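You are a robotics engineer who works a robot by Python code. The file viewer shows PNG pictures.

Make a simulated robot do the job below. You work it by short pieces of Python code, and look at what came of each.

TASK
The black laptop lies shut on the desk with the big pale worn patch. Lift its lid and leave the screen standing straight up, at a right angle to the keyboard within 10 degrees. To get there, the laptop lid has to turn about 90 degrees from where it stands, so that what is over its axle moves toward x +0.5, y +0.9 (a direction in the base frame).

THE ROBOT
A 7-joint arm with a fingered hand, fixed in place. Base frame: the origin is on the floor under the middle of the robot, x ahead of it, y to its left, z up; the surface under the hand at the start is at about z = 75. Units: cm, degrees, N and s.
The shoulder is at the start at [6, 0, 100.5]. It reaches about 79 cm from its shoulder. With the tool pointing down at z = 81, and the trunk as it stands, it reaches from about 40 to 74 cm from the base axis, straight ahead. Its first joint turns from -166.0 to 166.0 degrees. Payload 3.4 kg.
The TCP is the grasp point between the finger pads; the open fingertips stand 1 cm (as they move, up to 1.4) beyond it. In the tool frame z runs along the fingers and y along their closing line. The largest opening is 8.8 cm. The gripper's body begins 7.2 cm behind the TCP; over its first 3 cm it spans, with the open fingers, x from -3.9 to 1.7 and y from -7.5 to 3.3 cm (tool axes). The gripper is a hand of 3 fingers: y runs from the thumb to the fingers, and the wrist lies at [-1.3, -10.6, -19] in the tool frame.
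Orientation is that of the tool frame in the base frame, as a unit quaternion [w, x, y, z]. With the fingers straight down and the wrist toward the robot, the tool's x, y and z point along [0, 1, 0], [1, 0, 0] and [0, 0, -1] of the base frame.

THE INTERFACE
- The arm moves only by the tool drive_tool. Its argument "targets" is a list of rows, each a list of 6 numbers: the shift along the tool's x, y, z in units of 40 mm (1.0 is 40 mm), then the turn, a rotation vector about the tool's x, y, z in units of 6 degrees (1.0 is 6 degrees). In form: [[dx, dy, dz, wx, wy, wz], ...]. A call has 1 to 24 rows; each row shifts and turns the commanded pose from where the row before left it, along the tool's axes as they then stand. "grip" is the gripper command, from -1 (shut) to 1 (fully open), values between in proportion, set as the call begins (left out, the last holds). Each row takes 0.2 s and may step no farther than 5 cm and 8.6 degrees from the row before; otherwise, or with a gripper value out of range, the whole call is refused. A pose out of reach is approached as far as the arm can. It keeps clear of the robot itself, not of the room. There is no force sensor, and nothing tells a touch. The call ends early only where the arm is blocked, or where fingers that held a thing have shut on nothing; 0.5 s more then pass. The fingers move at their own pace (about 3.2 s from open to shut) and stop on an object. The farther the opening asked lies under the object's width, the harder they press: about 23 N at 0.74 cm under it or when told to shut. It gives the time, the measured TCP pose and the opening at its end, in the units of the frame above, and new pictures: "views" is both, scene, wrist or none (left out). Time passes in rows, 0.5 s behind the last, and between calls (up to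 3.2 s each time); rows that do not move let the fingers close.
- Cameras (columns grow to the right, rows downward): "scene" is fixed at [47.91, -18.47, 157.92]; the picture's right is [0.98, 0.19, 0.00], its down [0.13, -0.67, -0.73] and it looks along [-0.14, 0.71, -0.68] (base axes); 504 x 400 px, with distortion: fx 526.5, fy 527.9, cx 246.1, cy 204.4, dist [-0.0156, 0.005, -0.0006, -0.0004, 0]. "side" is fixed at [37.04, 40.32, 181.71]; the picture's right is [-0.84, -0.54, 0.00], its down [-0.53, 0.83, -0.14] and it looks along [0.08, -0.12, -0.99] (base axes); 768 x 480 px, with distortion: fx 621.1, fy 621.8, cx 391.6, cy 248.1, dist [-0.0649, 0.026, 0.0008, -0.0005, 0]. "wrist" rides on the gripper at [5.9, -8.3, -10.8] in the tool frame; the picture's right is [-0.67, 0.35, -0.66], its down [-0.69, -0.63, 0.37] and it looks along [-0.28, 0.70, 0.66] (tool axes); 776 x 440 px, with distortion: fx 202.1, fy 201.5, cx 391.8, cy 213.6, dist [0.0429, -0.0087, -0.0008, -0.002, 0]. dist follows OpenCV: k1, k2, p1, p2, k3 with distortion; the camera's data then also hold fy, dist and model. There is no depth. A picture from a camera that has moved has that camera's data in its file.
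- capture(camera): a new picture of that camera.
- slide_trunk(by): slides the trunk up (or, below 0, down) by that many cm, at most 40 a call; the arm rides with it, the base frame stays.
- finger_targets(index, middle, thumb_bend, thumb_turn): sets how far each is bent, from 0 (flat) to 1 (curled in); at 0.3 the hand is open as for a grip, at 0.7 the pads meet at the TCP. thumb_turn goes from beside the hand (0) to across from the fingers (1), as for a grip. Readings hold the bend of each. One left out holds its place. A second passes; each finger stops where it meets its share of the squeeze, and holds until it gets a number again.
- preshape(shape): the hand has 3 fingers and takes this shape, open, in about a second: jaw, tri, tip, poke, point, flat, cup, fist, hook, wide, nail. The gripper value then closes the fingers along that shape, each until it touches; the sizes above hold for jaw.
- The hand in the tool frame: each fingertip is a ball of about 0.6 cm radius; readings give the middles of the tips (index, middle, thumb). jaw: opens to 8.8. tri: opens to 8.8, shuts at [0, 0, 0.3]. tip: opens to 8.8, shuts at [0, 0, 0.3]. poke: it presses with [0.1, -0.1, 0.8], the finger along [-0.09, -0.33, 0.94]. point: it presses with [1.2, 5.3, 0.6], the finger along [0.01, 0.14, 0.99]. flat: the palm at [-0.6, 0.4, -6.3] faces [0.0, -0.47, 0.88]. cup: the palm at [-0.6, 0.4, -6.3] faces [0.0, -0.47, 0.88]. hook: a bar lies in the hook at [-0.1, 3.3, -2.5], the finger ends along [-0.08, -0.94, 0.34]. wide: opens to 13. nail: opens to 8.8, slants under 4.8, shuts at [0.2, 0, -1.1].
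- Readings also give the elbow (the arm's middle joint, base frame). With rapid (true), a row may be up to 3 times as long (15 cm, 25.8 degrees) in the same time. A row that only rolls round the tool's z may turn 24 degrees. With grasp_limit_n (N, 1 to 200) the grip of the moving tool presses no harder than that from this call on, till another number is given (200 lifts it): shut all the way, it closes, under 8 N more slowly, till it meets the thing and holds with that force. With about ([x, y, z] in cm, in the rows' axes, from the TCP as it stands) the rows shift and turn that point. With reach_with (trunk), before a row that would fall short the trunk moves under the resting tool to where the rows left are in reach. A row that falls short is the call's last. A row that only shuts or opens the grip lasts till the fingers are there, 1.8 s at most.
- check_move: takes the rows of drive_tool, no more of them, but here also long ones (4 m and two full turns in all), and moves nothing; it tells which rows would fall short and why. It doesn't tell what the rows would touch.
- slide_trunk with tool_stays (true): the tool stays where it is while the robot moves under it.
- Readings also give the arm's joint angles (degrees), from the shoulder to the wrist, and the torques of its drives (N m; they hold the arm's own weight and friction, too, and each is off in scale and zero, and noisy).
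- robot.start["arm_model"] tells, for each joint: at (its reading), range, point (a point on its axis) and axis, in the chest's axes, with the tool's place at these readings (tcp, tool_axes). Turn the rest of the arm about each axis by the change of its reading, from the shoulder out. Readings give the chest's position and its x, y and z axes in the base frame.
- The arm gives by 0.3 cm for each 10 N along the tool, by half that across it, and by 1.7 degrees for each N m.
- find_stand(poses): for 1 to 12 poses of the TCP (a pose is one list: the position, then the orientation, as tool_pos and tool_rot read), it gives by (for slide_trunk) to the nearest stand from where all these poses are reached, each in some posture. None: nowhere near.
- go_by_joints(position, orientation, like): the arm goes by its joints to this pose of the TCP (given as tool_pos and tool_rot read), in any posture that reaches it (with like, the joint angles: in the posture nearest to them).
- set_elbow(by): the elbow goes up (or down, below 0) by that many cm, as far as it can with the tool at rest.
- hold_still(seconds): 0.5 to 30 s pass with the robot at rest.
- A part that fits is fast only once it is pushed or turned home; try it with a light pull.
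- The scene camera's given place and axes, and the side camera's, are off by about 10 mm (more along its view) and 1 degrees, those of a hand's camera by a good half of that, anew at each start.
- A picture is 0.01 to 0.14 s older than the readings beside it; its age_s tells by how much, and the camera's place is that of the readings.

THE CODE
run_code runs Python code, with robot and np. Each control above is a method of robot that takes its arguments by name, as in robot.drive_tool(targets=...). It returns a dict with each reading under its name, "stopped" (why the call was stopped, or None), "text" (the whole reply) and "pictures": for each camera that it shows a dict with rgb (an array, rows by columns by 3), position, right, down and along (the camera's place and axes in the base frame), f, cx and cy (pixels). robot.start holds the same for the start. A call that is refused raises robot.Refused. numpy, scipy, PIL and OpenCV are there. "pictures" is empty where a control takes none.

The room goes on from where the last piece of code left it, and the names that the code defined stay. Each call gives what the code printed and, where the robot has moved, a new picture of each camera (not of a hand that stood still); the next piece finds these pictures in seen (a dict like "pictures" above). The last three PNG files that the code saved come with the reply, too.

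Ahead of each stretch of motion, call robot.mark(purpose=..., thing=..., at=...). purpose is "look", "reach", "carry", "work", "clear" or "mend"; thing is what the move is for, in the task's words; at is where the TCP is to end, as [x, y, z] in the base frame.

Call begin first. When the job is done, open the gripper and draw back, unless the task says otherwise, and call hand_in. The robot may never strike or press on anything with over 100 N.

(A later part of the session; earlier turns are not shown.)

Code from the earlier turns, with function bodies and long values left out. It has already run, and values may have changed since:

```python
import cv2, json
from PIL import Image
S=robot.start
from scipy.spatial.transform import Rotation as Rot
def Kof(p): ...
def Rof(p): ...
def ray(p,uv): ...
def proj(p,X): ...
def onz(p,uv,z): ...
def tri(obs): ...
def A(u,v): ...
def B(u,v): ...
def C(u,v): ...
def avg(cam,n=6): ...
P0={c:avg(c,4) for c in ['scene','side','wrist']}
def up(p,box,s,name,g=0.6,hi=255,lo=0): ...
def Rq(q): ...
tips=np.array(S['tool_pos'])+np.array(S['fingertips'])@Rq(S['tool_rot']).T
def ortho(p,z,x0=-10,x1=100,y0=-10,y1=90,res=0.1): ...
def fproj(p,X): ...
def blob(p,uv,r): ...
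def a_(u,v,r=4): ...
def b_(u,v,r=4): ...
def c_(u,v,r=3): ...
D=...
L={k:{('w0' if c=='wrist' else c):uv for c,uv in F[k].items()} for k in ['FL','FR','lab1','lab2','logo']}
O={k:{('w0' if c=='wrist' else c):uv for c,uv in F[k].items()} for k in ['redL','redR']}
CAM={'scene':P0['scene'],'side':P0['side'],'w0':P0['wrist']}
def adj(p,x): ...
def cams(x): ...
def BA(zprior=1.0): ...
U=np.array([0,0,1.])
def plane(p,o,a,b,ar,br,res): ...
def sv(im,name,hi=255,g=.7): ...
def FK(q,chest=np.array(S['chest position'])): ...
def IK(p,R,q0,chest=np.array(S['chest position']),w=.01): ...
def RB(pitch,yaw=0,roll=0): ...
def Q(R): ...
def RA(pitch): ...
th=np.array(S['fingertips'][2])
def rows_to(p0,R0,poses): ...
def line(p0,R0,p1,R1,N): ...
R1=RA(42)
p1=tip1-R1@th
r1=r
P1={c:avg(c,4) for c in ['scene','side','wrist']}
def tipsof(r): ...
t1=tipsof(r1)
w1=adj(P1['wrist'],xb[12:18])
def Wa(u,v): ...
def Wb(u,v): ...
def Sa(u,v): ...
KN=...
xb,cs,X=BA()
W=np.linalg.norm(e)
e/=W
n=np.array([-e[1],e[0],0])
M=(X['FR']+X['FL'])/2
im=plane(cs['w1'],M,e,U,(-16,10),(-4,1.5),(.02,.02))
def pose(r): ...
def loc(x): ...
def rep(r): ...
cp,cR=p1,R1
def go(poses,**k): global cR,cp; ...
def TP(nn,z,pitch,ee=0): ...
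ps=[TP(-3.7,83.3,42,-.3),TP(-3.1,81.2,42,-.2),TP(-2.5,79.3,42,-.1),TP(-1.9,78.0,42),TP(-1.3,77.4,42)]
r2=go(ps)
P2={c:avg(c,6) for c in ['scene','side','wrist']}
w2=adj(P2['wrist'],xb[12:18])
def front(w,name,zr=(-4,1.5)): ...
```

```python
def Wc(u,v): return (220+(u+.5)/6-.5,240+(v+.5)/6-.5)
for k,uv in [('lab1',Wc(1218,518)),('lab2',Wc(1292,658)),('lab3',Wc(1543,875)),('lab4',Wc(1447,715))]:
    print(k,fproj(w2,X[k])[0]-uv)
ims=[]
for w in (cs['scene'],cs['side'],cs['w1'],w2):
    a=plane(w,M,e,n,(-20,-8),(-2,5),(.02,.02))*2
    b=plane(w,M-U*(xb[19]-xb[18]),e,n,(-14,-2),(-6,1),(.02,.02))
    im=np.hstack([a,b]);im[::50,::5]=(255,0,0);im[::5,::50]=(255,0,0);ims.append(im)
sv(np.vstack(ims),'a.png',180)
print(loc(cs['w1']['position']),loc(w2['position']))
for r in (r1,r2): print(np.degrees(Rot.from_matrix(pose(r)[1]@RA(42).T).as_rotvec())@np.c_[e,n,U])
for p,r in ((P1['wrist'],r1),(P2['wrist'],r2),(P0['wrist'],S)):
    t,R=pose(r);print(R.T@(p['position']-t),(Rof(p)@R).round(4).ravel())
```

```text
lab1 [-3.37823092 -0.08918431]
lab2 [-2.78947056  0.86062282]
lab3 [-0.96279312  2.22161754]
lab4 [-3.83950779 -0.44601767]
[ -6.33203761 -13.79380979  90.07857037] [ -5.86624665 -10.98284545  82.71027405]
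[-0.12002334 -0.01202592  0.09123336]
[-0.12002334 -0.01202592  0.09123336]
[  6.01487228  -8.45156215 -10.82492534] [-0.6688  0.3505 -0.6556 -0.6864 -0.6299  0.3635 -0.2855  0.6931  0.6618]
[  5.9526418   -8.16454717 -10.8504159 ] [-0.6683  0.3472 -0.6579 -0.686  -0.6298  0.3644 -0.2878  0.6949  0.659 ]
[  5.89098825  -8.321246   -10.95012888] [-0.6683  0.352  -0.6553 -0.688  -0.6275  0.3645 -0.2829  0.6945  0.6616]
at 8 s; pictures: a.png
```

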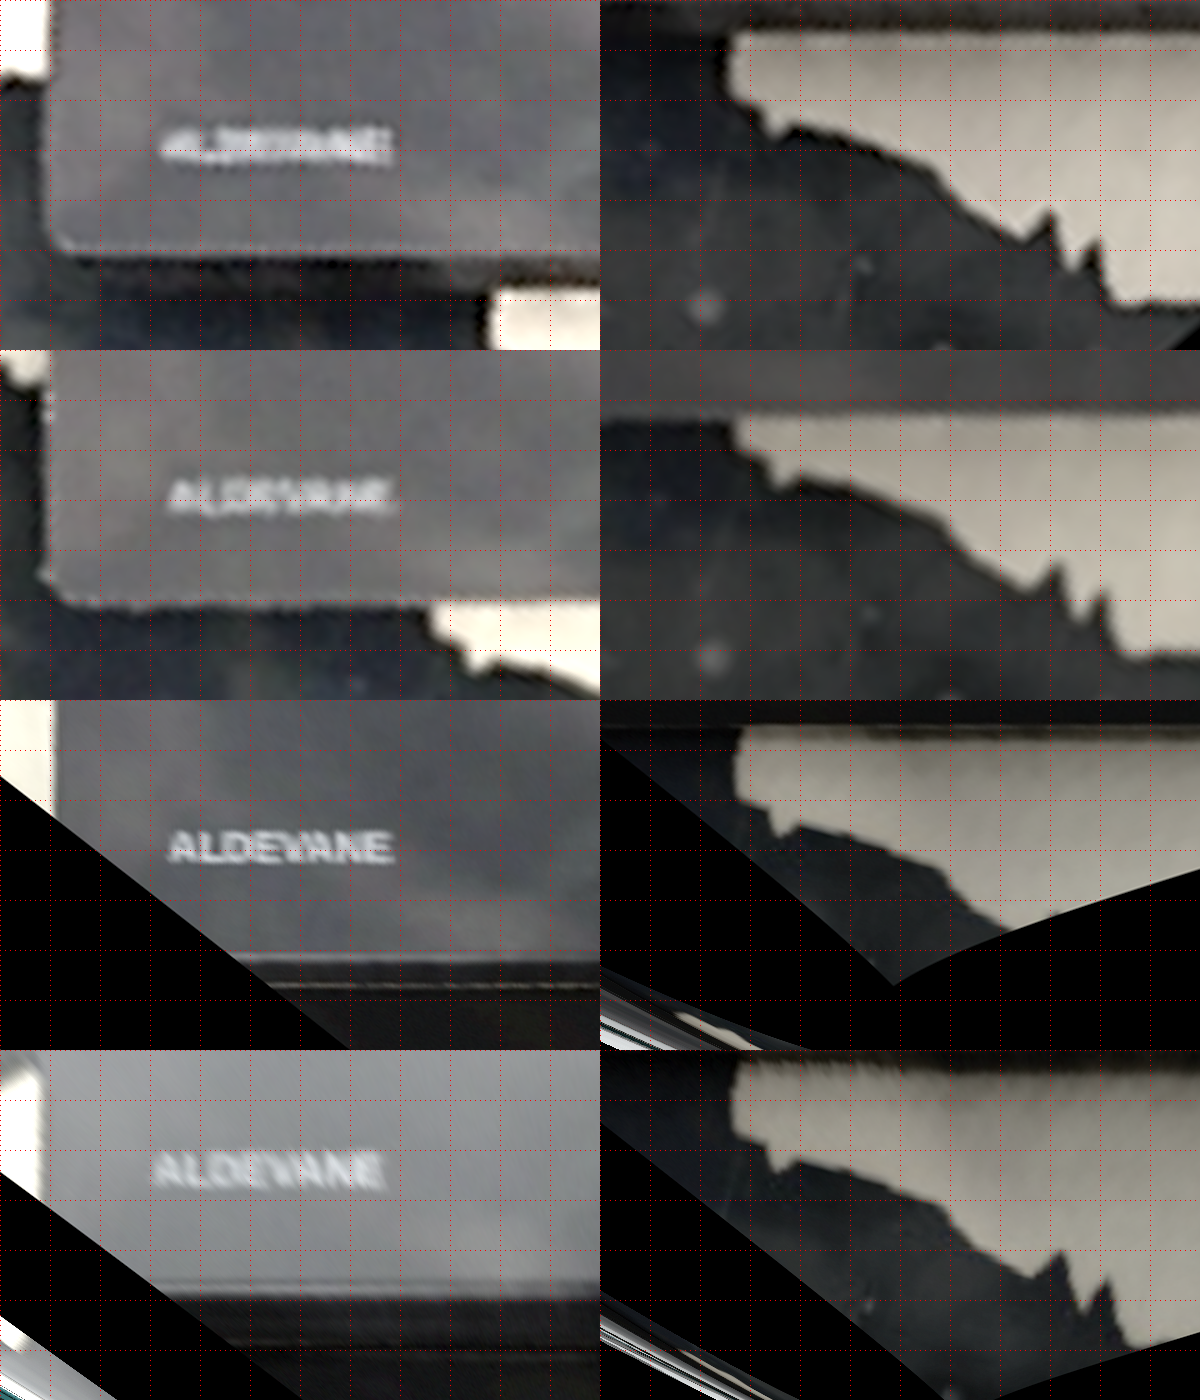

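```python
mt=np.array([5.92,-8.31,-10.84]);mR=np.mean([Rof(p)@pose(r)[1] for p,r in ((P1['wrist'],r1),(P2['wrist'],r2),(P0['wrist'],S))],0)
def mount(p,t,R):
    q=dict(p);q['position']=t+R@mt;q['right'],q['down'],q['along']=mR@R.T;return q
pa=(pose(r1)[0]+p1)/2;pb=(pose(r2)[0]+cp)/2
CAM['w0']=mount(P0['wrist'],*pose(S));CAM['w1']=mount(P1['wrist'],pa,R1);CAM['w2']=mount(P2['wrist'],pb,R1)
for k,uv in [('lab1',Wc(1218,518)),('lab2',Wc(1292,658)),('lab3',Wc(1543,875))]: L[k]['w2']=uv
L['logo']['w2']=fproj(w2,M+e*(-20+269*.02)+n*(5-120*.02))[0]
L['logo']['w1']=fproj(cs['w1'],M+e*(-20+280*.02)+n*(5-148*.02))[0]
Md=M-U*(xb[19]-xb[18])
def dk(w,u,v): return fproj(w,Md+e*(-14+(u-600)*.02)+n*(1-v*.02))[0]
D['k2']['w2']=dk(w2,776,126);D['k2']['w1']=dk(cs['w1'],779,140);D['k1']['w2']=dk(w2,733,85);D['k1']['w1']=dk(cs['w1'],737,100)
D['k3']=dict(w2=dk(w2,1062,200),scene=dk(cs['scene'],1052,211),side=dk(cs['side'],1059,213))
for k in ('pair','p1','p2'): D.pop(k,None)
tt=pa+np.array(r1['fingertips'])@R1.T
KN[2:5]=[('w1',tt[0],(403.7,209.3),.5),('w1',tt[1],(414.9,220.3),.5),('w1',tt[2],(353.7,332.1),.8)]
xb,cs,X=BA()
for G in (D,L):
    for k,o in G.items():
        if 'w2' in o: print(k,X[k].round(2),{c:(fproj(cs[c],X[k])[0]-uv).round(1).tolist() for c,uv in o.items()})
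print(loc(X['FL']),loc(X['FR']),loc(X['redL']),loc(X['redR']))
for c,Xk,uv,s in KN: print(c,(fproj(cs[c],Xk)[0]-uv).round(1))
sv(np.vstack([front(cs['w1'],None),front(cs['w2'],None)]),'a.png',90)
im=plane(cs['side'],M,e,n,(-22,22),(-2,28),(.033333,.033333));im[::30,::5]=(255,0,0);sv(im,'b.png',140)
```

```text
62.905250507878584 181
[ 0.61 -0.37 -0.66  0.58 -0.46 -0.79 -0.01  0.3  -1.43  0.19 -0.01  0.37  0.05 -0.33  0.31  0.14  0.62 -0.36 74.99 77.74]
[0.24 0.23 0.14 0.12 0.13 0.11 0.42 0.44 0.18 0.24 0.24 0.12 0.04 0.06 0.07 0.09 0.07 0.07 0.05 0.05 0.06 0.1 ]
k1 [32.76 29.4  74.99] {'w1': [-2.0, -0.1], 'scene': [-0.1, 0.2], 'w2': [0.6, -0.0]}
k2 [33.09 28.28 74.99] {'w1': [-2.0, 0.1], 'scene': [0.0, 0.1], 'w2': [0.5, -0.1]}
k3 [37.26 24.18 74.99] {'w2': [-0.1, -0.1], 'scene': [0.3, 0.5], 'side': [-0.1, -0.1]}
lab1 [55.17 25.45 77.74] {'scene': [-0.1, -0.1], 'side': [-0.2, -0.4], 'w0': [1.2, 0.6], 'w1': [0.2, 0.7], 'w2': [-1.5, -1.1]}
lab2 [53.52 22.75 77.74] {'scene': [-0.1, -0.0], 'side': [0.1, 0.0], 'w0': [1.0, -0.7], 'w1': [0.6, 1.0], 'w2': [-0.7, -0.4]}
logo [31.58 33.65 77.74] {'scene': [-0.1, -0.4], 'side': [-0.1, 0.1], 'w0': [0.9, -0.4], 'w1': [-0.6, -0.2], 'w2': [0.2, 0.3]}
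lab3 [58.89 19.36 77.74] {'w1': [-0.1, -0.2], 'side': [0.5, -0.1], 'w0': [-0.0, -0.8], 'w2': [0.2, 0.0]}
[-19.25885977  -0.07249133  77.74286009] [19.02090726 -0.16896771 77.74286009] [-16.35837613  25.01764518  77.58439725] [16.44562576 24.66338911 77.7238767 ]
scene [0.4 0.3]
scene [0.  0.2]
w1 [0.6 0.8]
w1 [-0.7  0.4]
w1 [ 0.3 -0.1]
side [-0.4  0.2]
side [-0.1  0.4]
scene [ 1.  -1.3]
at 8 s; pictures: a.png, b.png
```

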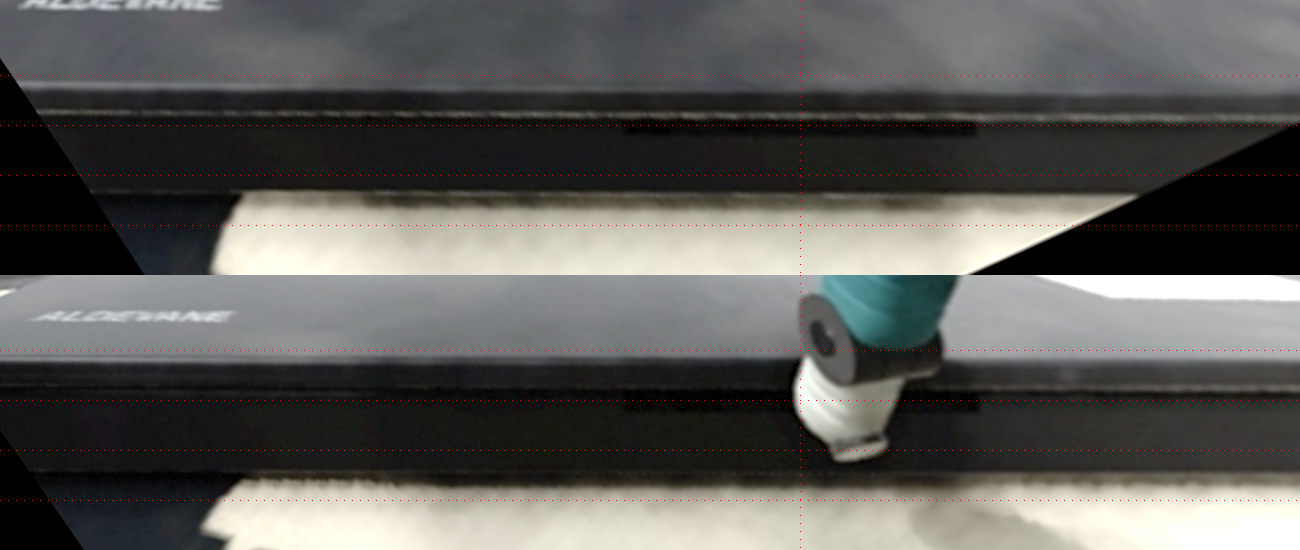

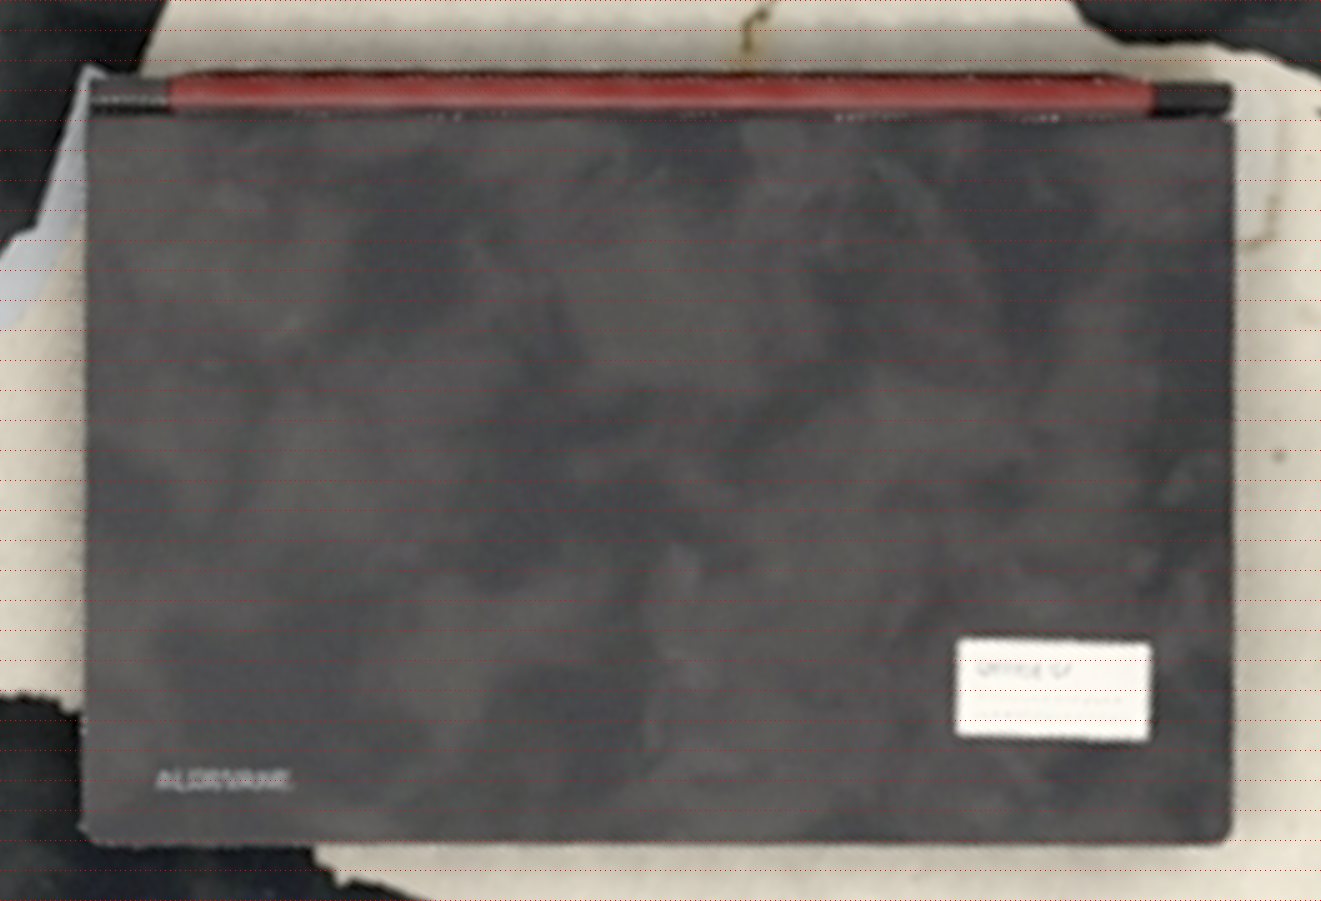

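```python
ps=[TP(-1.0,77.38,42),TP(-.75,77.38,42),TP(-.55,77.38,42)]
robot.mark(purpose='reach',thing='laptop lid',at=ps[-1][0].tolist())
r3=go(ps)
def force(r,r0):
    q=np.array(r['joint angles']);f=lambda q:(lambda a:a[0]+a[1]@th)(FK(q))
    J=np.array([(f(q+.01*np.eye(7)[i])-f(q))/np.radians(.01)/100 for i in range(7)])
    d=np.array(r['joint torques'])-r0['joint torques'];w=np.array([1,1,1.3,1.3,2.5,2.5,2.5])
    F_=np.linalg.lstsq(J*w[:,None],d*w,rcond=None)[0];return (F_@np.c_[e,n,U]).round(1),(d-J@F_).round(2)
print(force(r3,r2))
def look(r,k=4):
    Pn={c:avg(c,k) for c in ['scene','side','wrist']}
    return dict(scene=adj(Pn['scene'],xb[:6]),side=adj(Pn['side'],xb[6:12]),w=adj(mount(Pn['wrist'],*pose(r)),xb[12:18]))
V=look(r3)
sv(np.vstack([front(cs['w2'],None),front(V['w'],None)]),'a.png',90)
def top(V,name):
    im=plane(V['side'],M,e,n,(-22,22),(-2,28),(.033333,.033333));im[::30,::5]=(255,0,0);sv(im,name,140)
top(V,'b.png')
```

```text
cmd thumb [-0.   -0.55 77.38]
stopped None thumb(e,n,z) [ 0.07 -0.63 77.36] tip [-0.01, -5.06, 0.1] bend [0.3, 0.3, 0.29, 0.97] 
q [-35.0, 48.9, -19.3, 123.1, -38.3, -86.2, 17.3] tau [-0.46, -10.85, -1.31, -2.31, 0.28, -0.84, 0.16] chest [-0.02, 0.09, 100.55]
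(array([ 0.2,  2.4, -1.7]), array([ 0.04, -0.23, -0.01, -0.05, -0.04,  0.11,  0.15]))
at 9 s; pictures: scene, wrist, side, a.png, b.png
```

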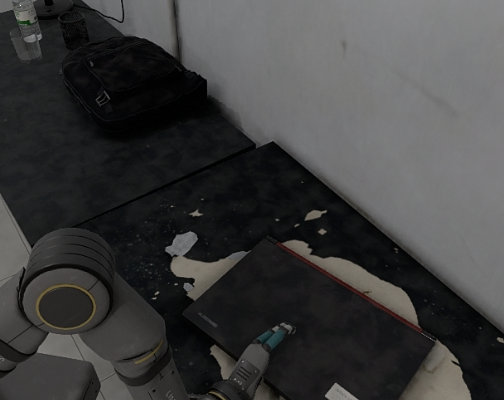

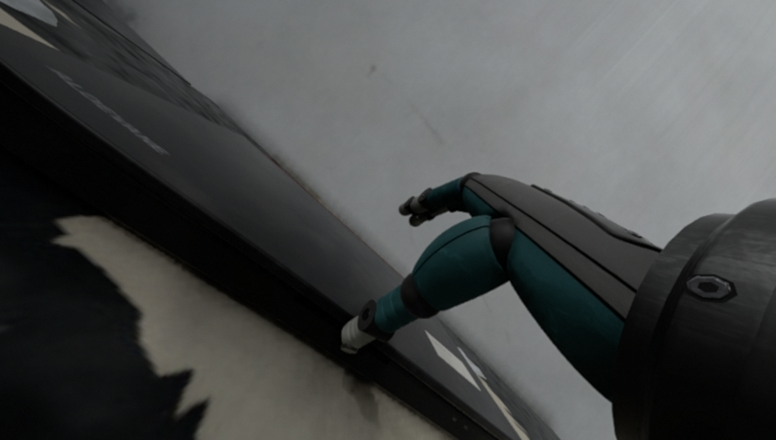

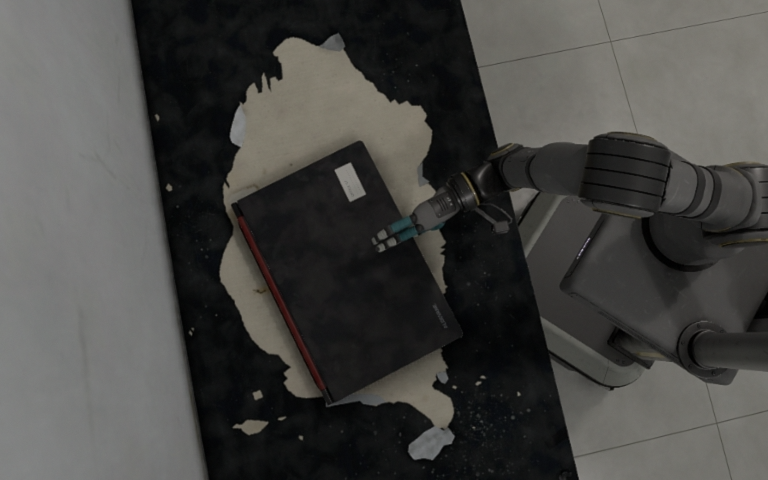

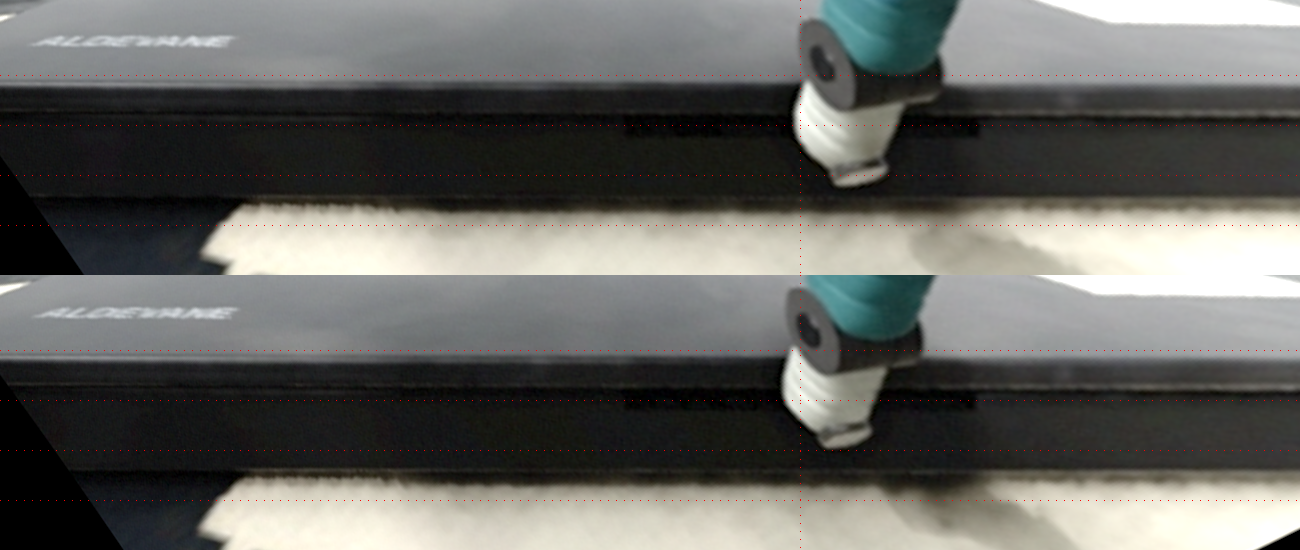

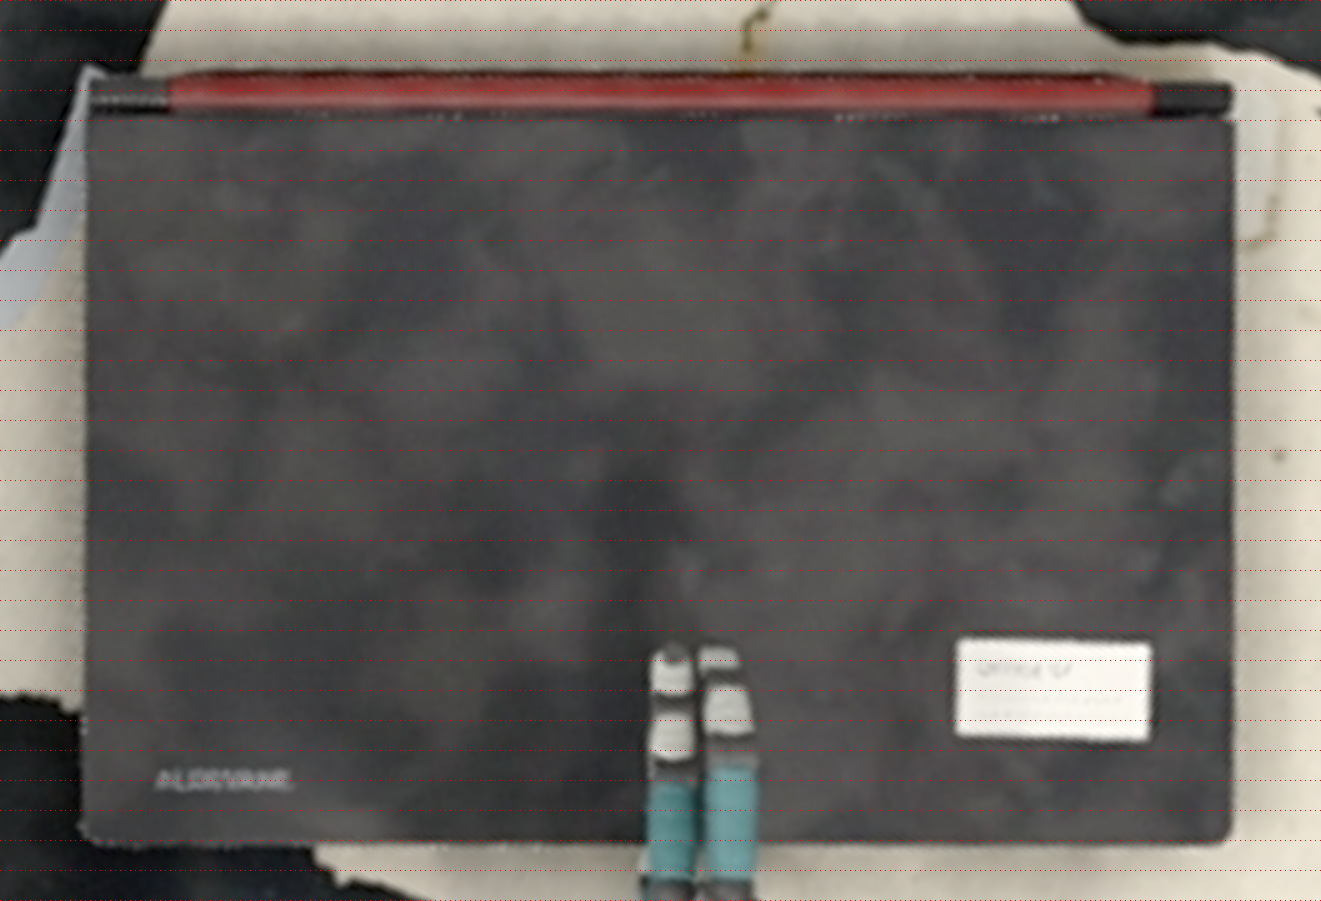

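```python
HN,HZ=24.85,77.2
def AP(a,rad,off,pitch):
    a=np.radians(a);return TP(HN-rad*np.cos(a)+off*np.sin(a),HZ+rad*np.sin(a)+off*np.cos(a),pitch)
ps=[AP(0,25.25,.18,42),AP(0,25.1,.2,42),AP(.5,25.05,.2,42),AP(1.3,25.02,.2,42),AP(2.5,25.0,.18,41.5),AP(4,25.0,.15,40.5),AP(5.5,25.0,.12,39.5),AP(7,25.0,.1,38.5)]
robot.mark(purpose='work',thing='laptop lid',at=ps[-1][0].tolist())
r4=go(ps);print(force(r4,r2))
V=look(r4)
up(V['w'],(0,0,776,440),2,'a.png',hi=160);top(V,'b.png')
```

```text
cmd thumb [ 0.    0.05 80.35]
stopped None thumb(e,n,z) [ 0.06  0.08 80.45] tip [0.03, -4.97, 0.05] bend [0.3, 0.3, 0.3, 0.97] 
q [-35.9, 44.8, -20.2, 124.4, -38.1, -87.4, 18.7] tau [0.01, -10.81, -1.62, -2.34, 0.32, -1.12, 0.15] chest [-0.02, -0.01, 100.36]
(array([ 0.3,  1.2, -0.2]), array([ 0.21,  0.19, -0.  , -0.15, -0.04, -0.03,  0.13]))
at 11 s; pictures: scene, wrist, side, a.png, b.png
```

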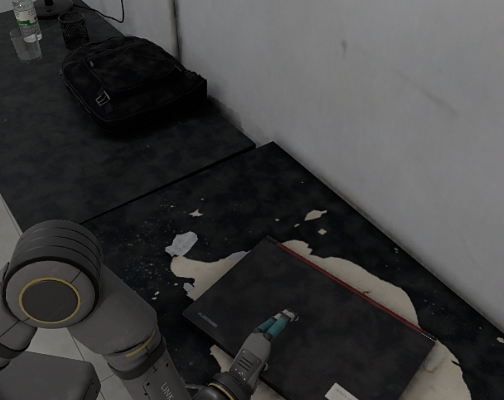

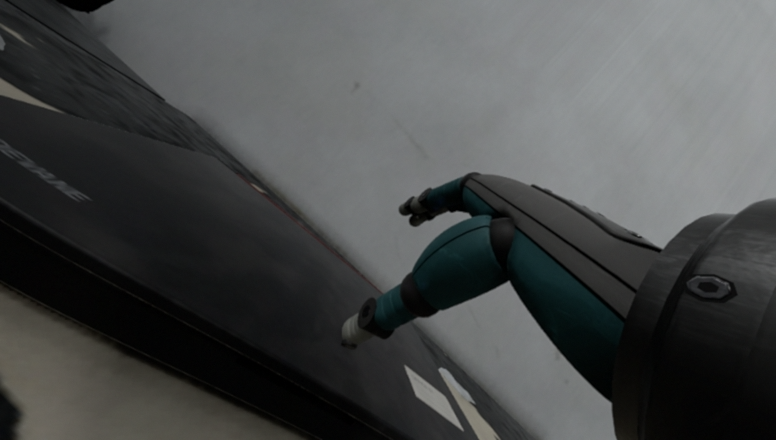

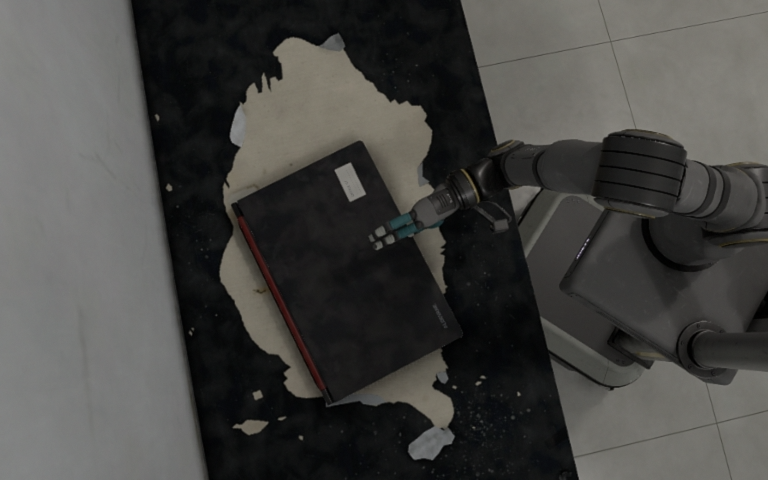

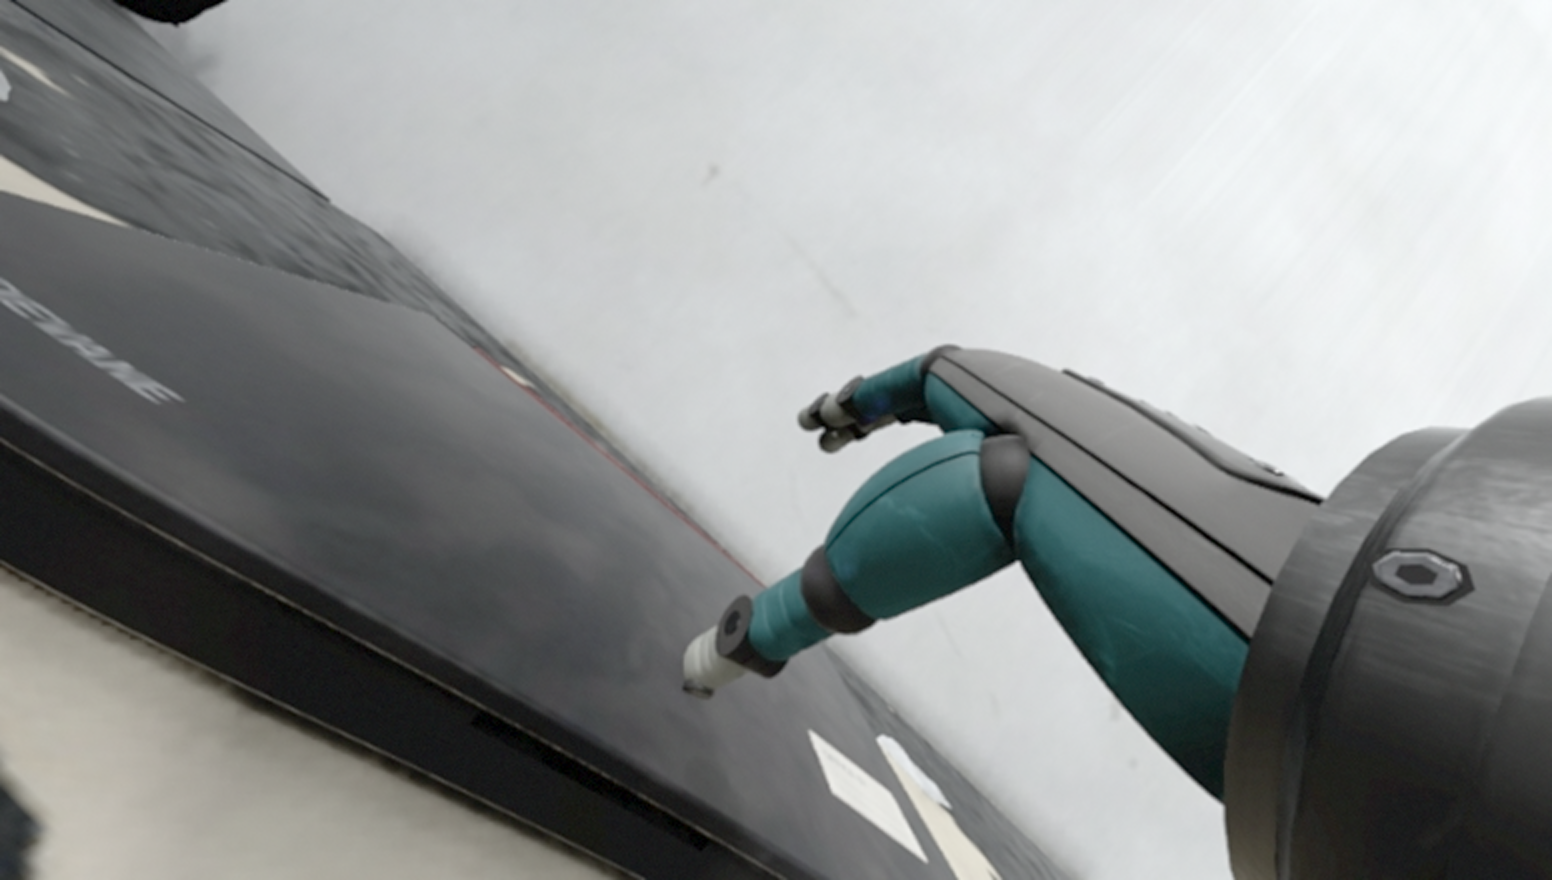

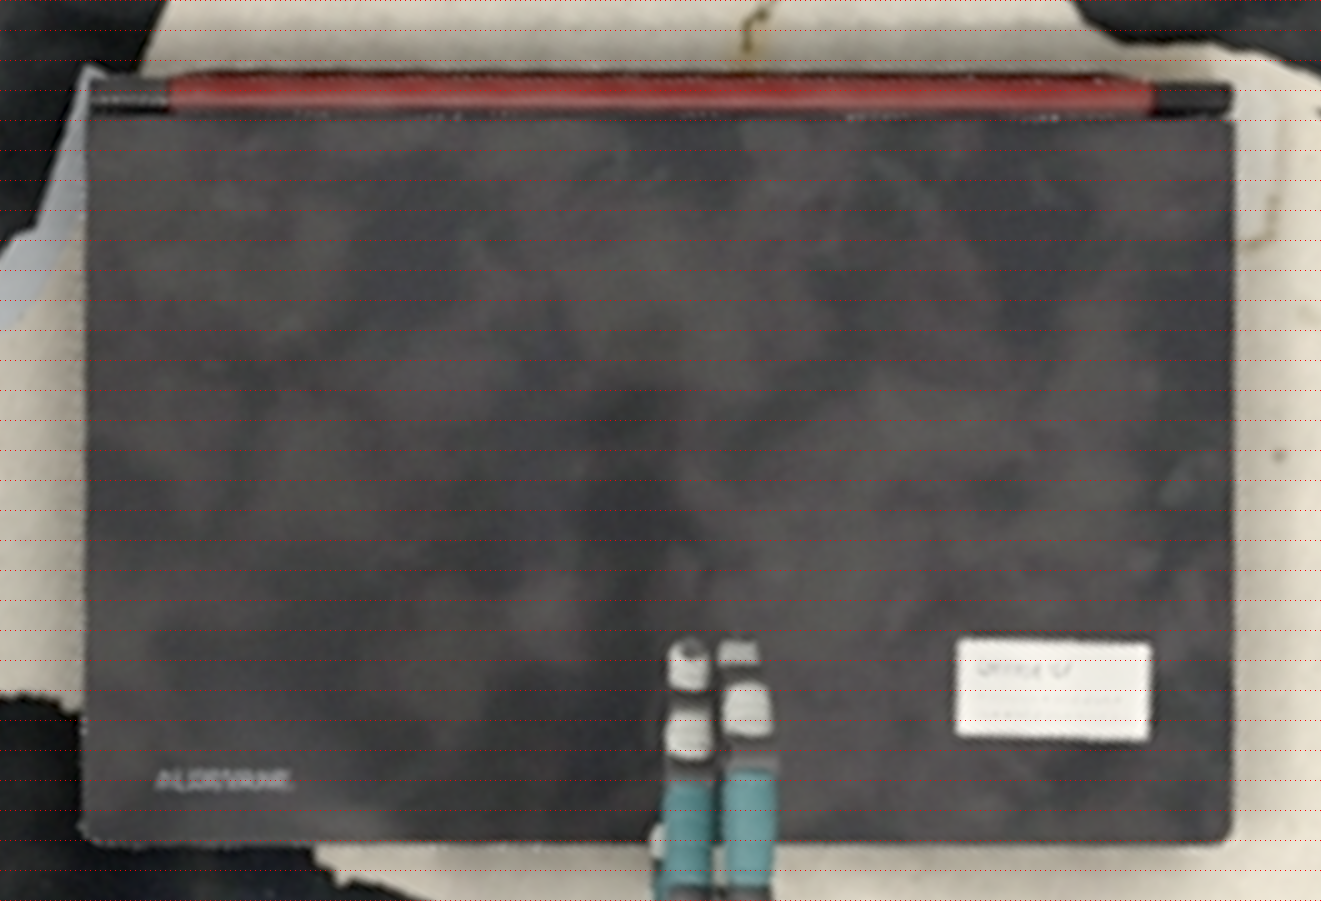

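```python
ps=[TP(-.9,79.3,39),TP(-1.35,78.1,40),TP(-1.3,77.4,40),TP(-.95,77.3,40),TP(-.6,77.3,40),TP(-.3,77.3,40),TP(0,77.3,40)]
robot.mark(purpose='mend',thing='laptop lid',at=ps[-1][0].tolist())
r5=go(ps);print(force(r5,r2),force(r5,r4))
def rerr(r): return (np.degrees(Rot.from_matrix(pose(r)[1]@cR.T).as_rotvec())@np.c_[e,n,U]).round(2),((pose(r)[0]-cp)@np.c_[e,n,U]).round(2)
print(rerr(r5))
V5=look(r5)
Image.fromarray(np.hstack([up(P2['wrist'],(320,270,420,380),8,None,hi=120),up(V5['w'],(320,270,420,380),8,None,hi=120)])).save('a.png');top(V5,'b.png')
sv(np.vstack([front(cs['w2'],None),front(V5['w'],None)]),'c.png',90)
```

```text
cmd thumb [ 0.   0.  77.3]
stopped None thumb(e,n,z) [ 0.06 -0.76 77.1 ] tip [-0.11, -5.51, -0.12] bend [0.3, 0.3, 0.11, 0.97] 
q [-35.0, 49.8, -18.9, 122.4, -37.3, -87.6, 17.0] tau [-1.61, -12.37, -0.32, -2.81, 0.28, -1.22, 0.18] chest [-0.11, 0.06, 100.35]
(array([-1.1,  4.4,  0.1]), array([-0.2 , -0.7 ,  0.05,  0.19,  0.04,  0.24,  0.05])) (array([-1.4,  3.2,  0.3]), array([-0.41, -0.9 ,  0.06,  0.34,  0.08,  0.27, -0.08]))
(array([-0.56, -0.08,  0.02]), array([-0.09, -0.26, -0.04]))
at 13 s; pictures: scene, wrist, side, a.png, b.png, c.png
```

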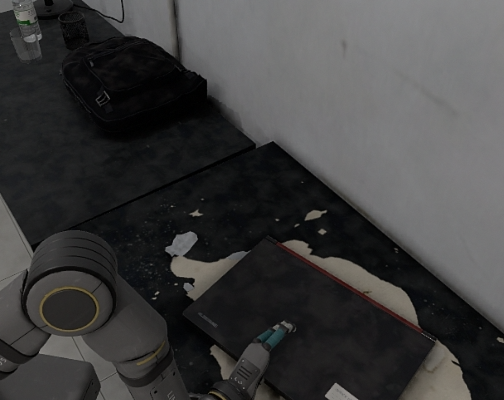

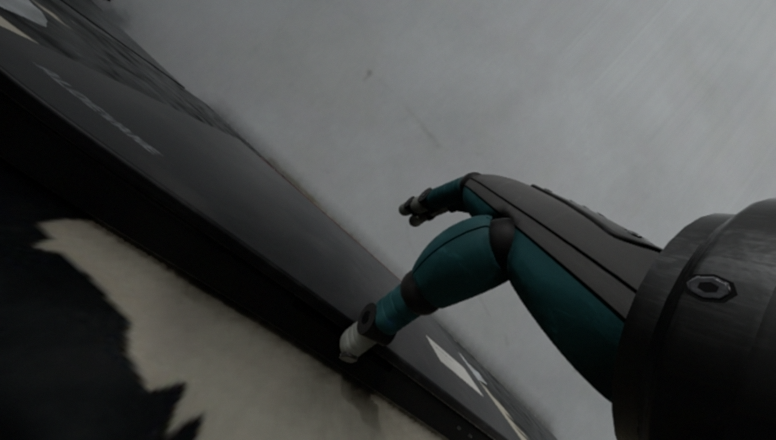

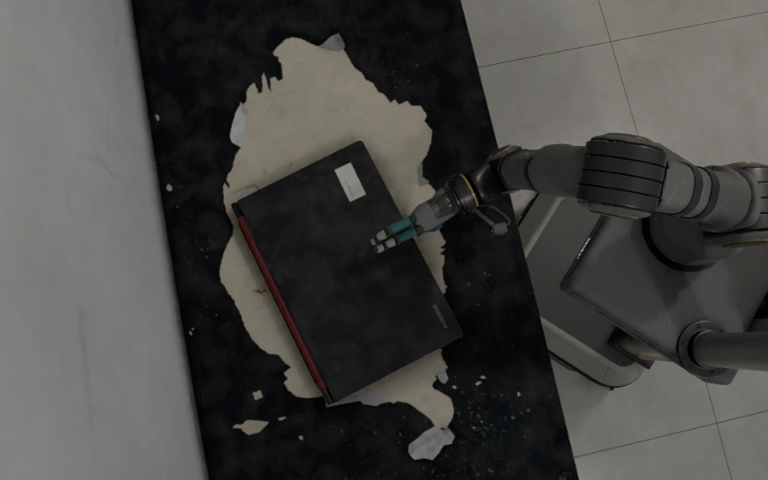

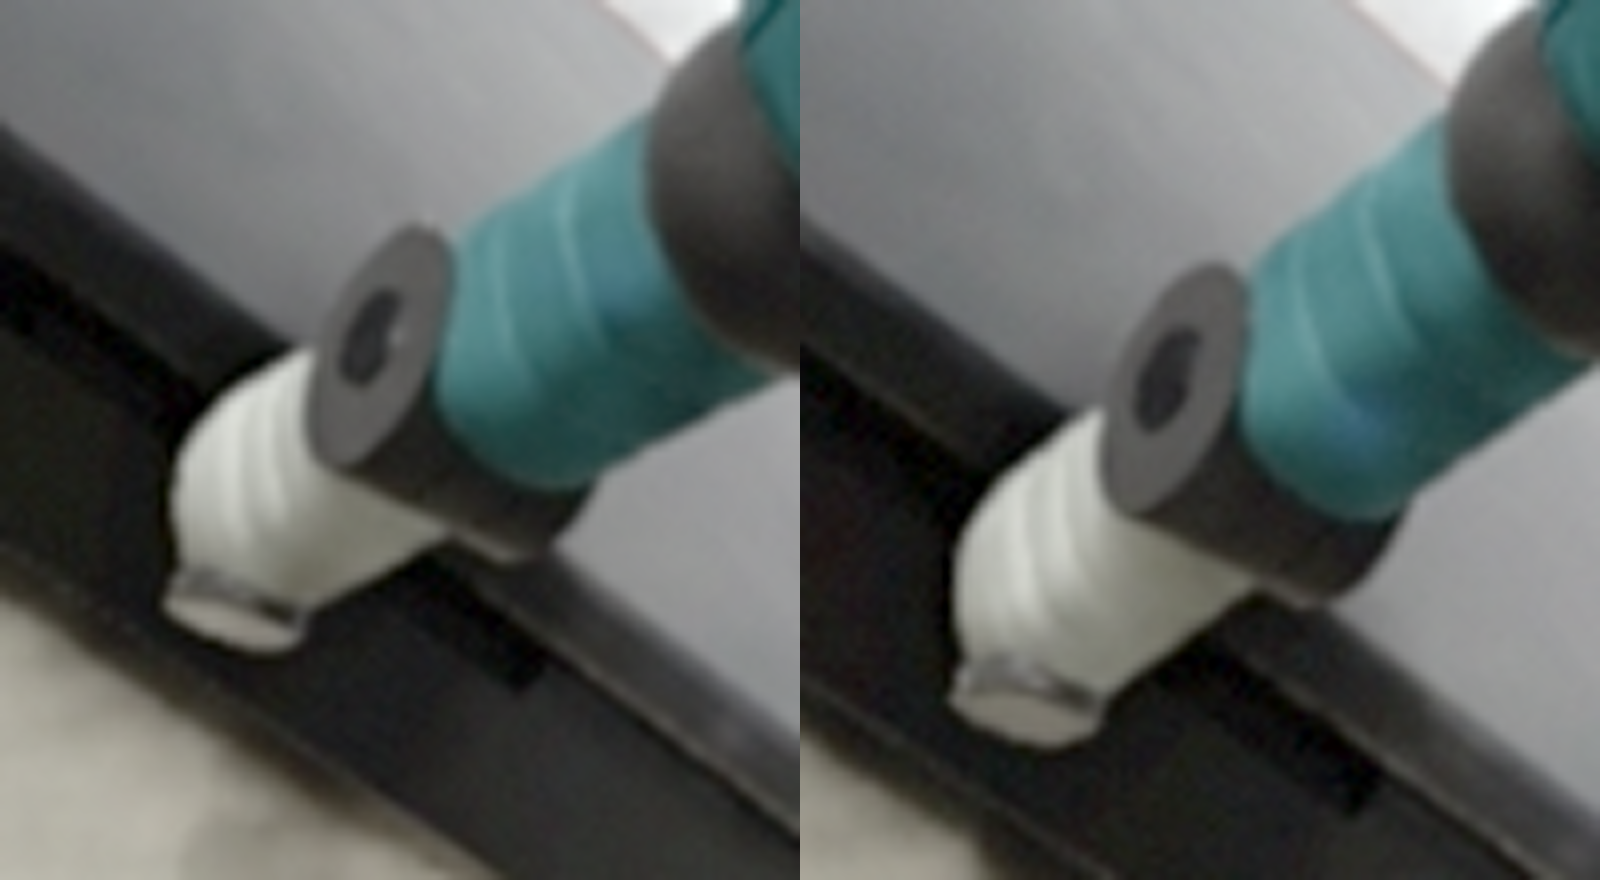

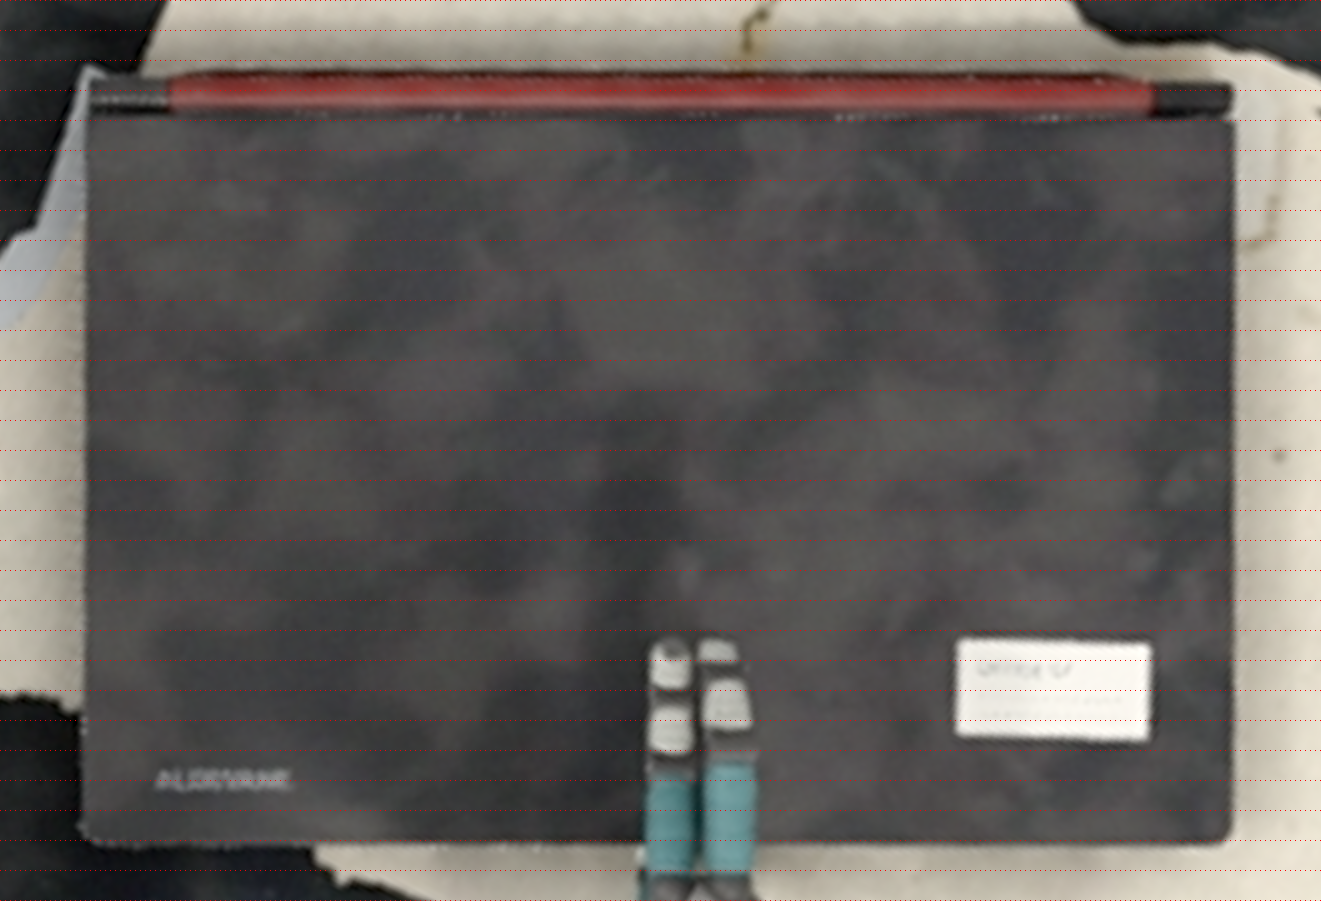

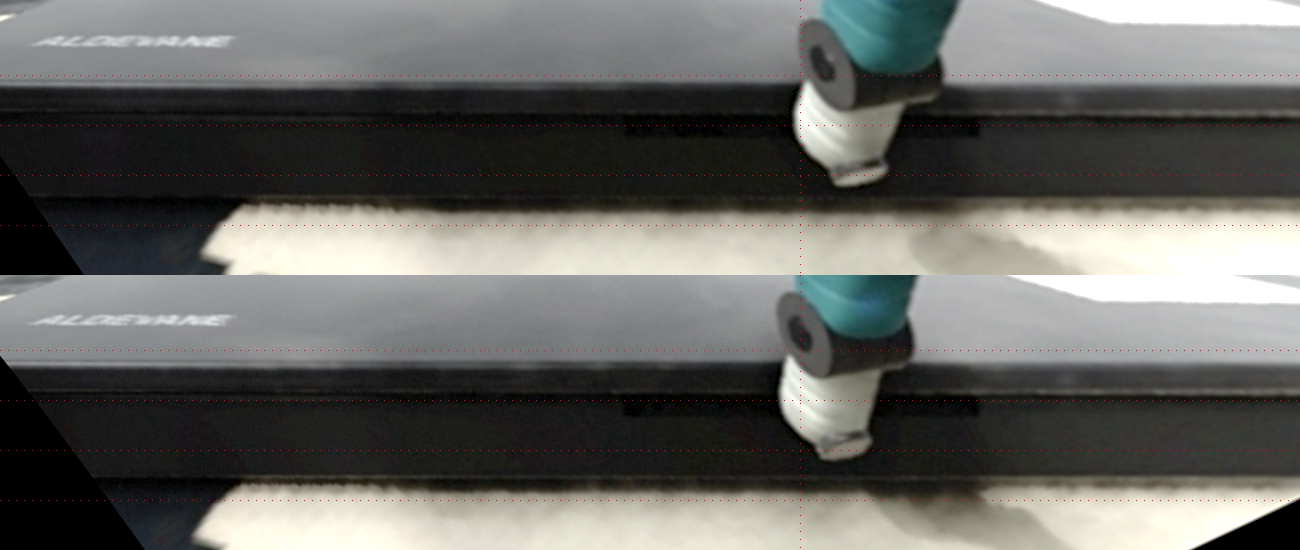

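```python
ps=[TP(.25,77.48,38.5),TP(.5,77.68,37),TP(.68,77.9,35.5),TP(.76,78.15,34.5),TP(.8,78.4,34)]
robot.mark(purpose='work',thing='laptop lid',at=ps[-1][0].tolist())
r6=go(ps);print(force(r6,r2),force(r6,r4),rerr(r6))
def show(r):
    V=look(r)
    up(V['w'],(220,240,480,400),6,'a.png',hi=120);top(V,'b.png')
    sv(np.vstack([front(cs['w2'],None),front(V['w'],None,(-4,4))]),'c.png',90);return V
V6=show(r6)
```

```text
cmd thumb [-0.   0.8 78.4]
stopped None thumb(e,n,z) [-0.12  2.22 79.79] tip [0.09, -3.09, 0.45] bend [0.3, 0.3, 0.36, 0.98] 
q [-33.4, 51.4, -16.9, 121.0, -35.5, -93.1, 15.8] tau [0.16, -11.34, -1.35, -1.93, 0.35, -1.02, 0.05] chest [-0.02, 0.16, 100.34]
(array([0.1, 0.7, 0.1]), array([ 0.34, -0.31,  0.29,  0.12,  0.03,  0.09,  0.01])) (array([-0.2, -0.5,  0.3]), array([ 0.13, -0.53,  0.29,  0.28,  0.07,  0.13, -0.12])) (array([-0.63, -0.04, -0.07]), array([-0.06,  0.05, -0.07]))
at 14 s; pictures: scene, wrist, side, a.png, b.png, c.png
```

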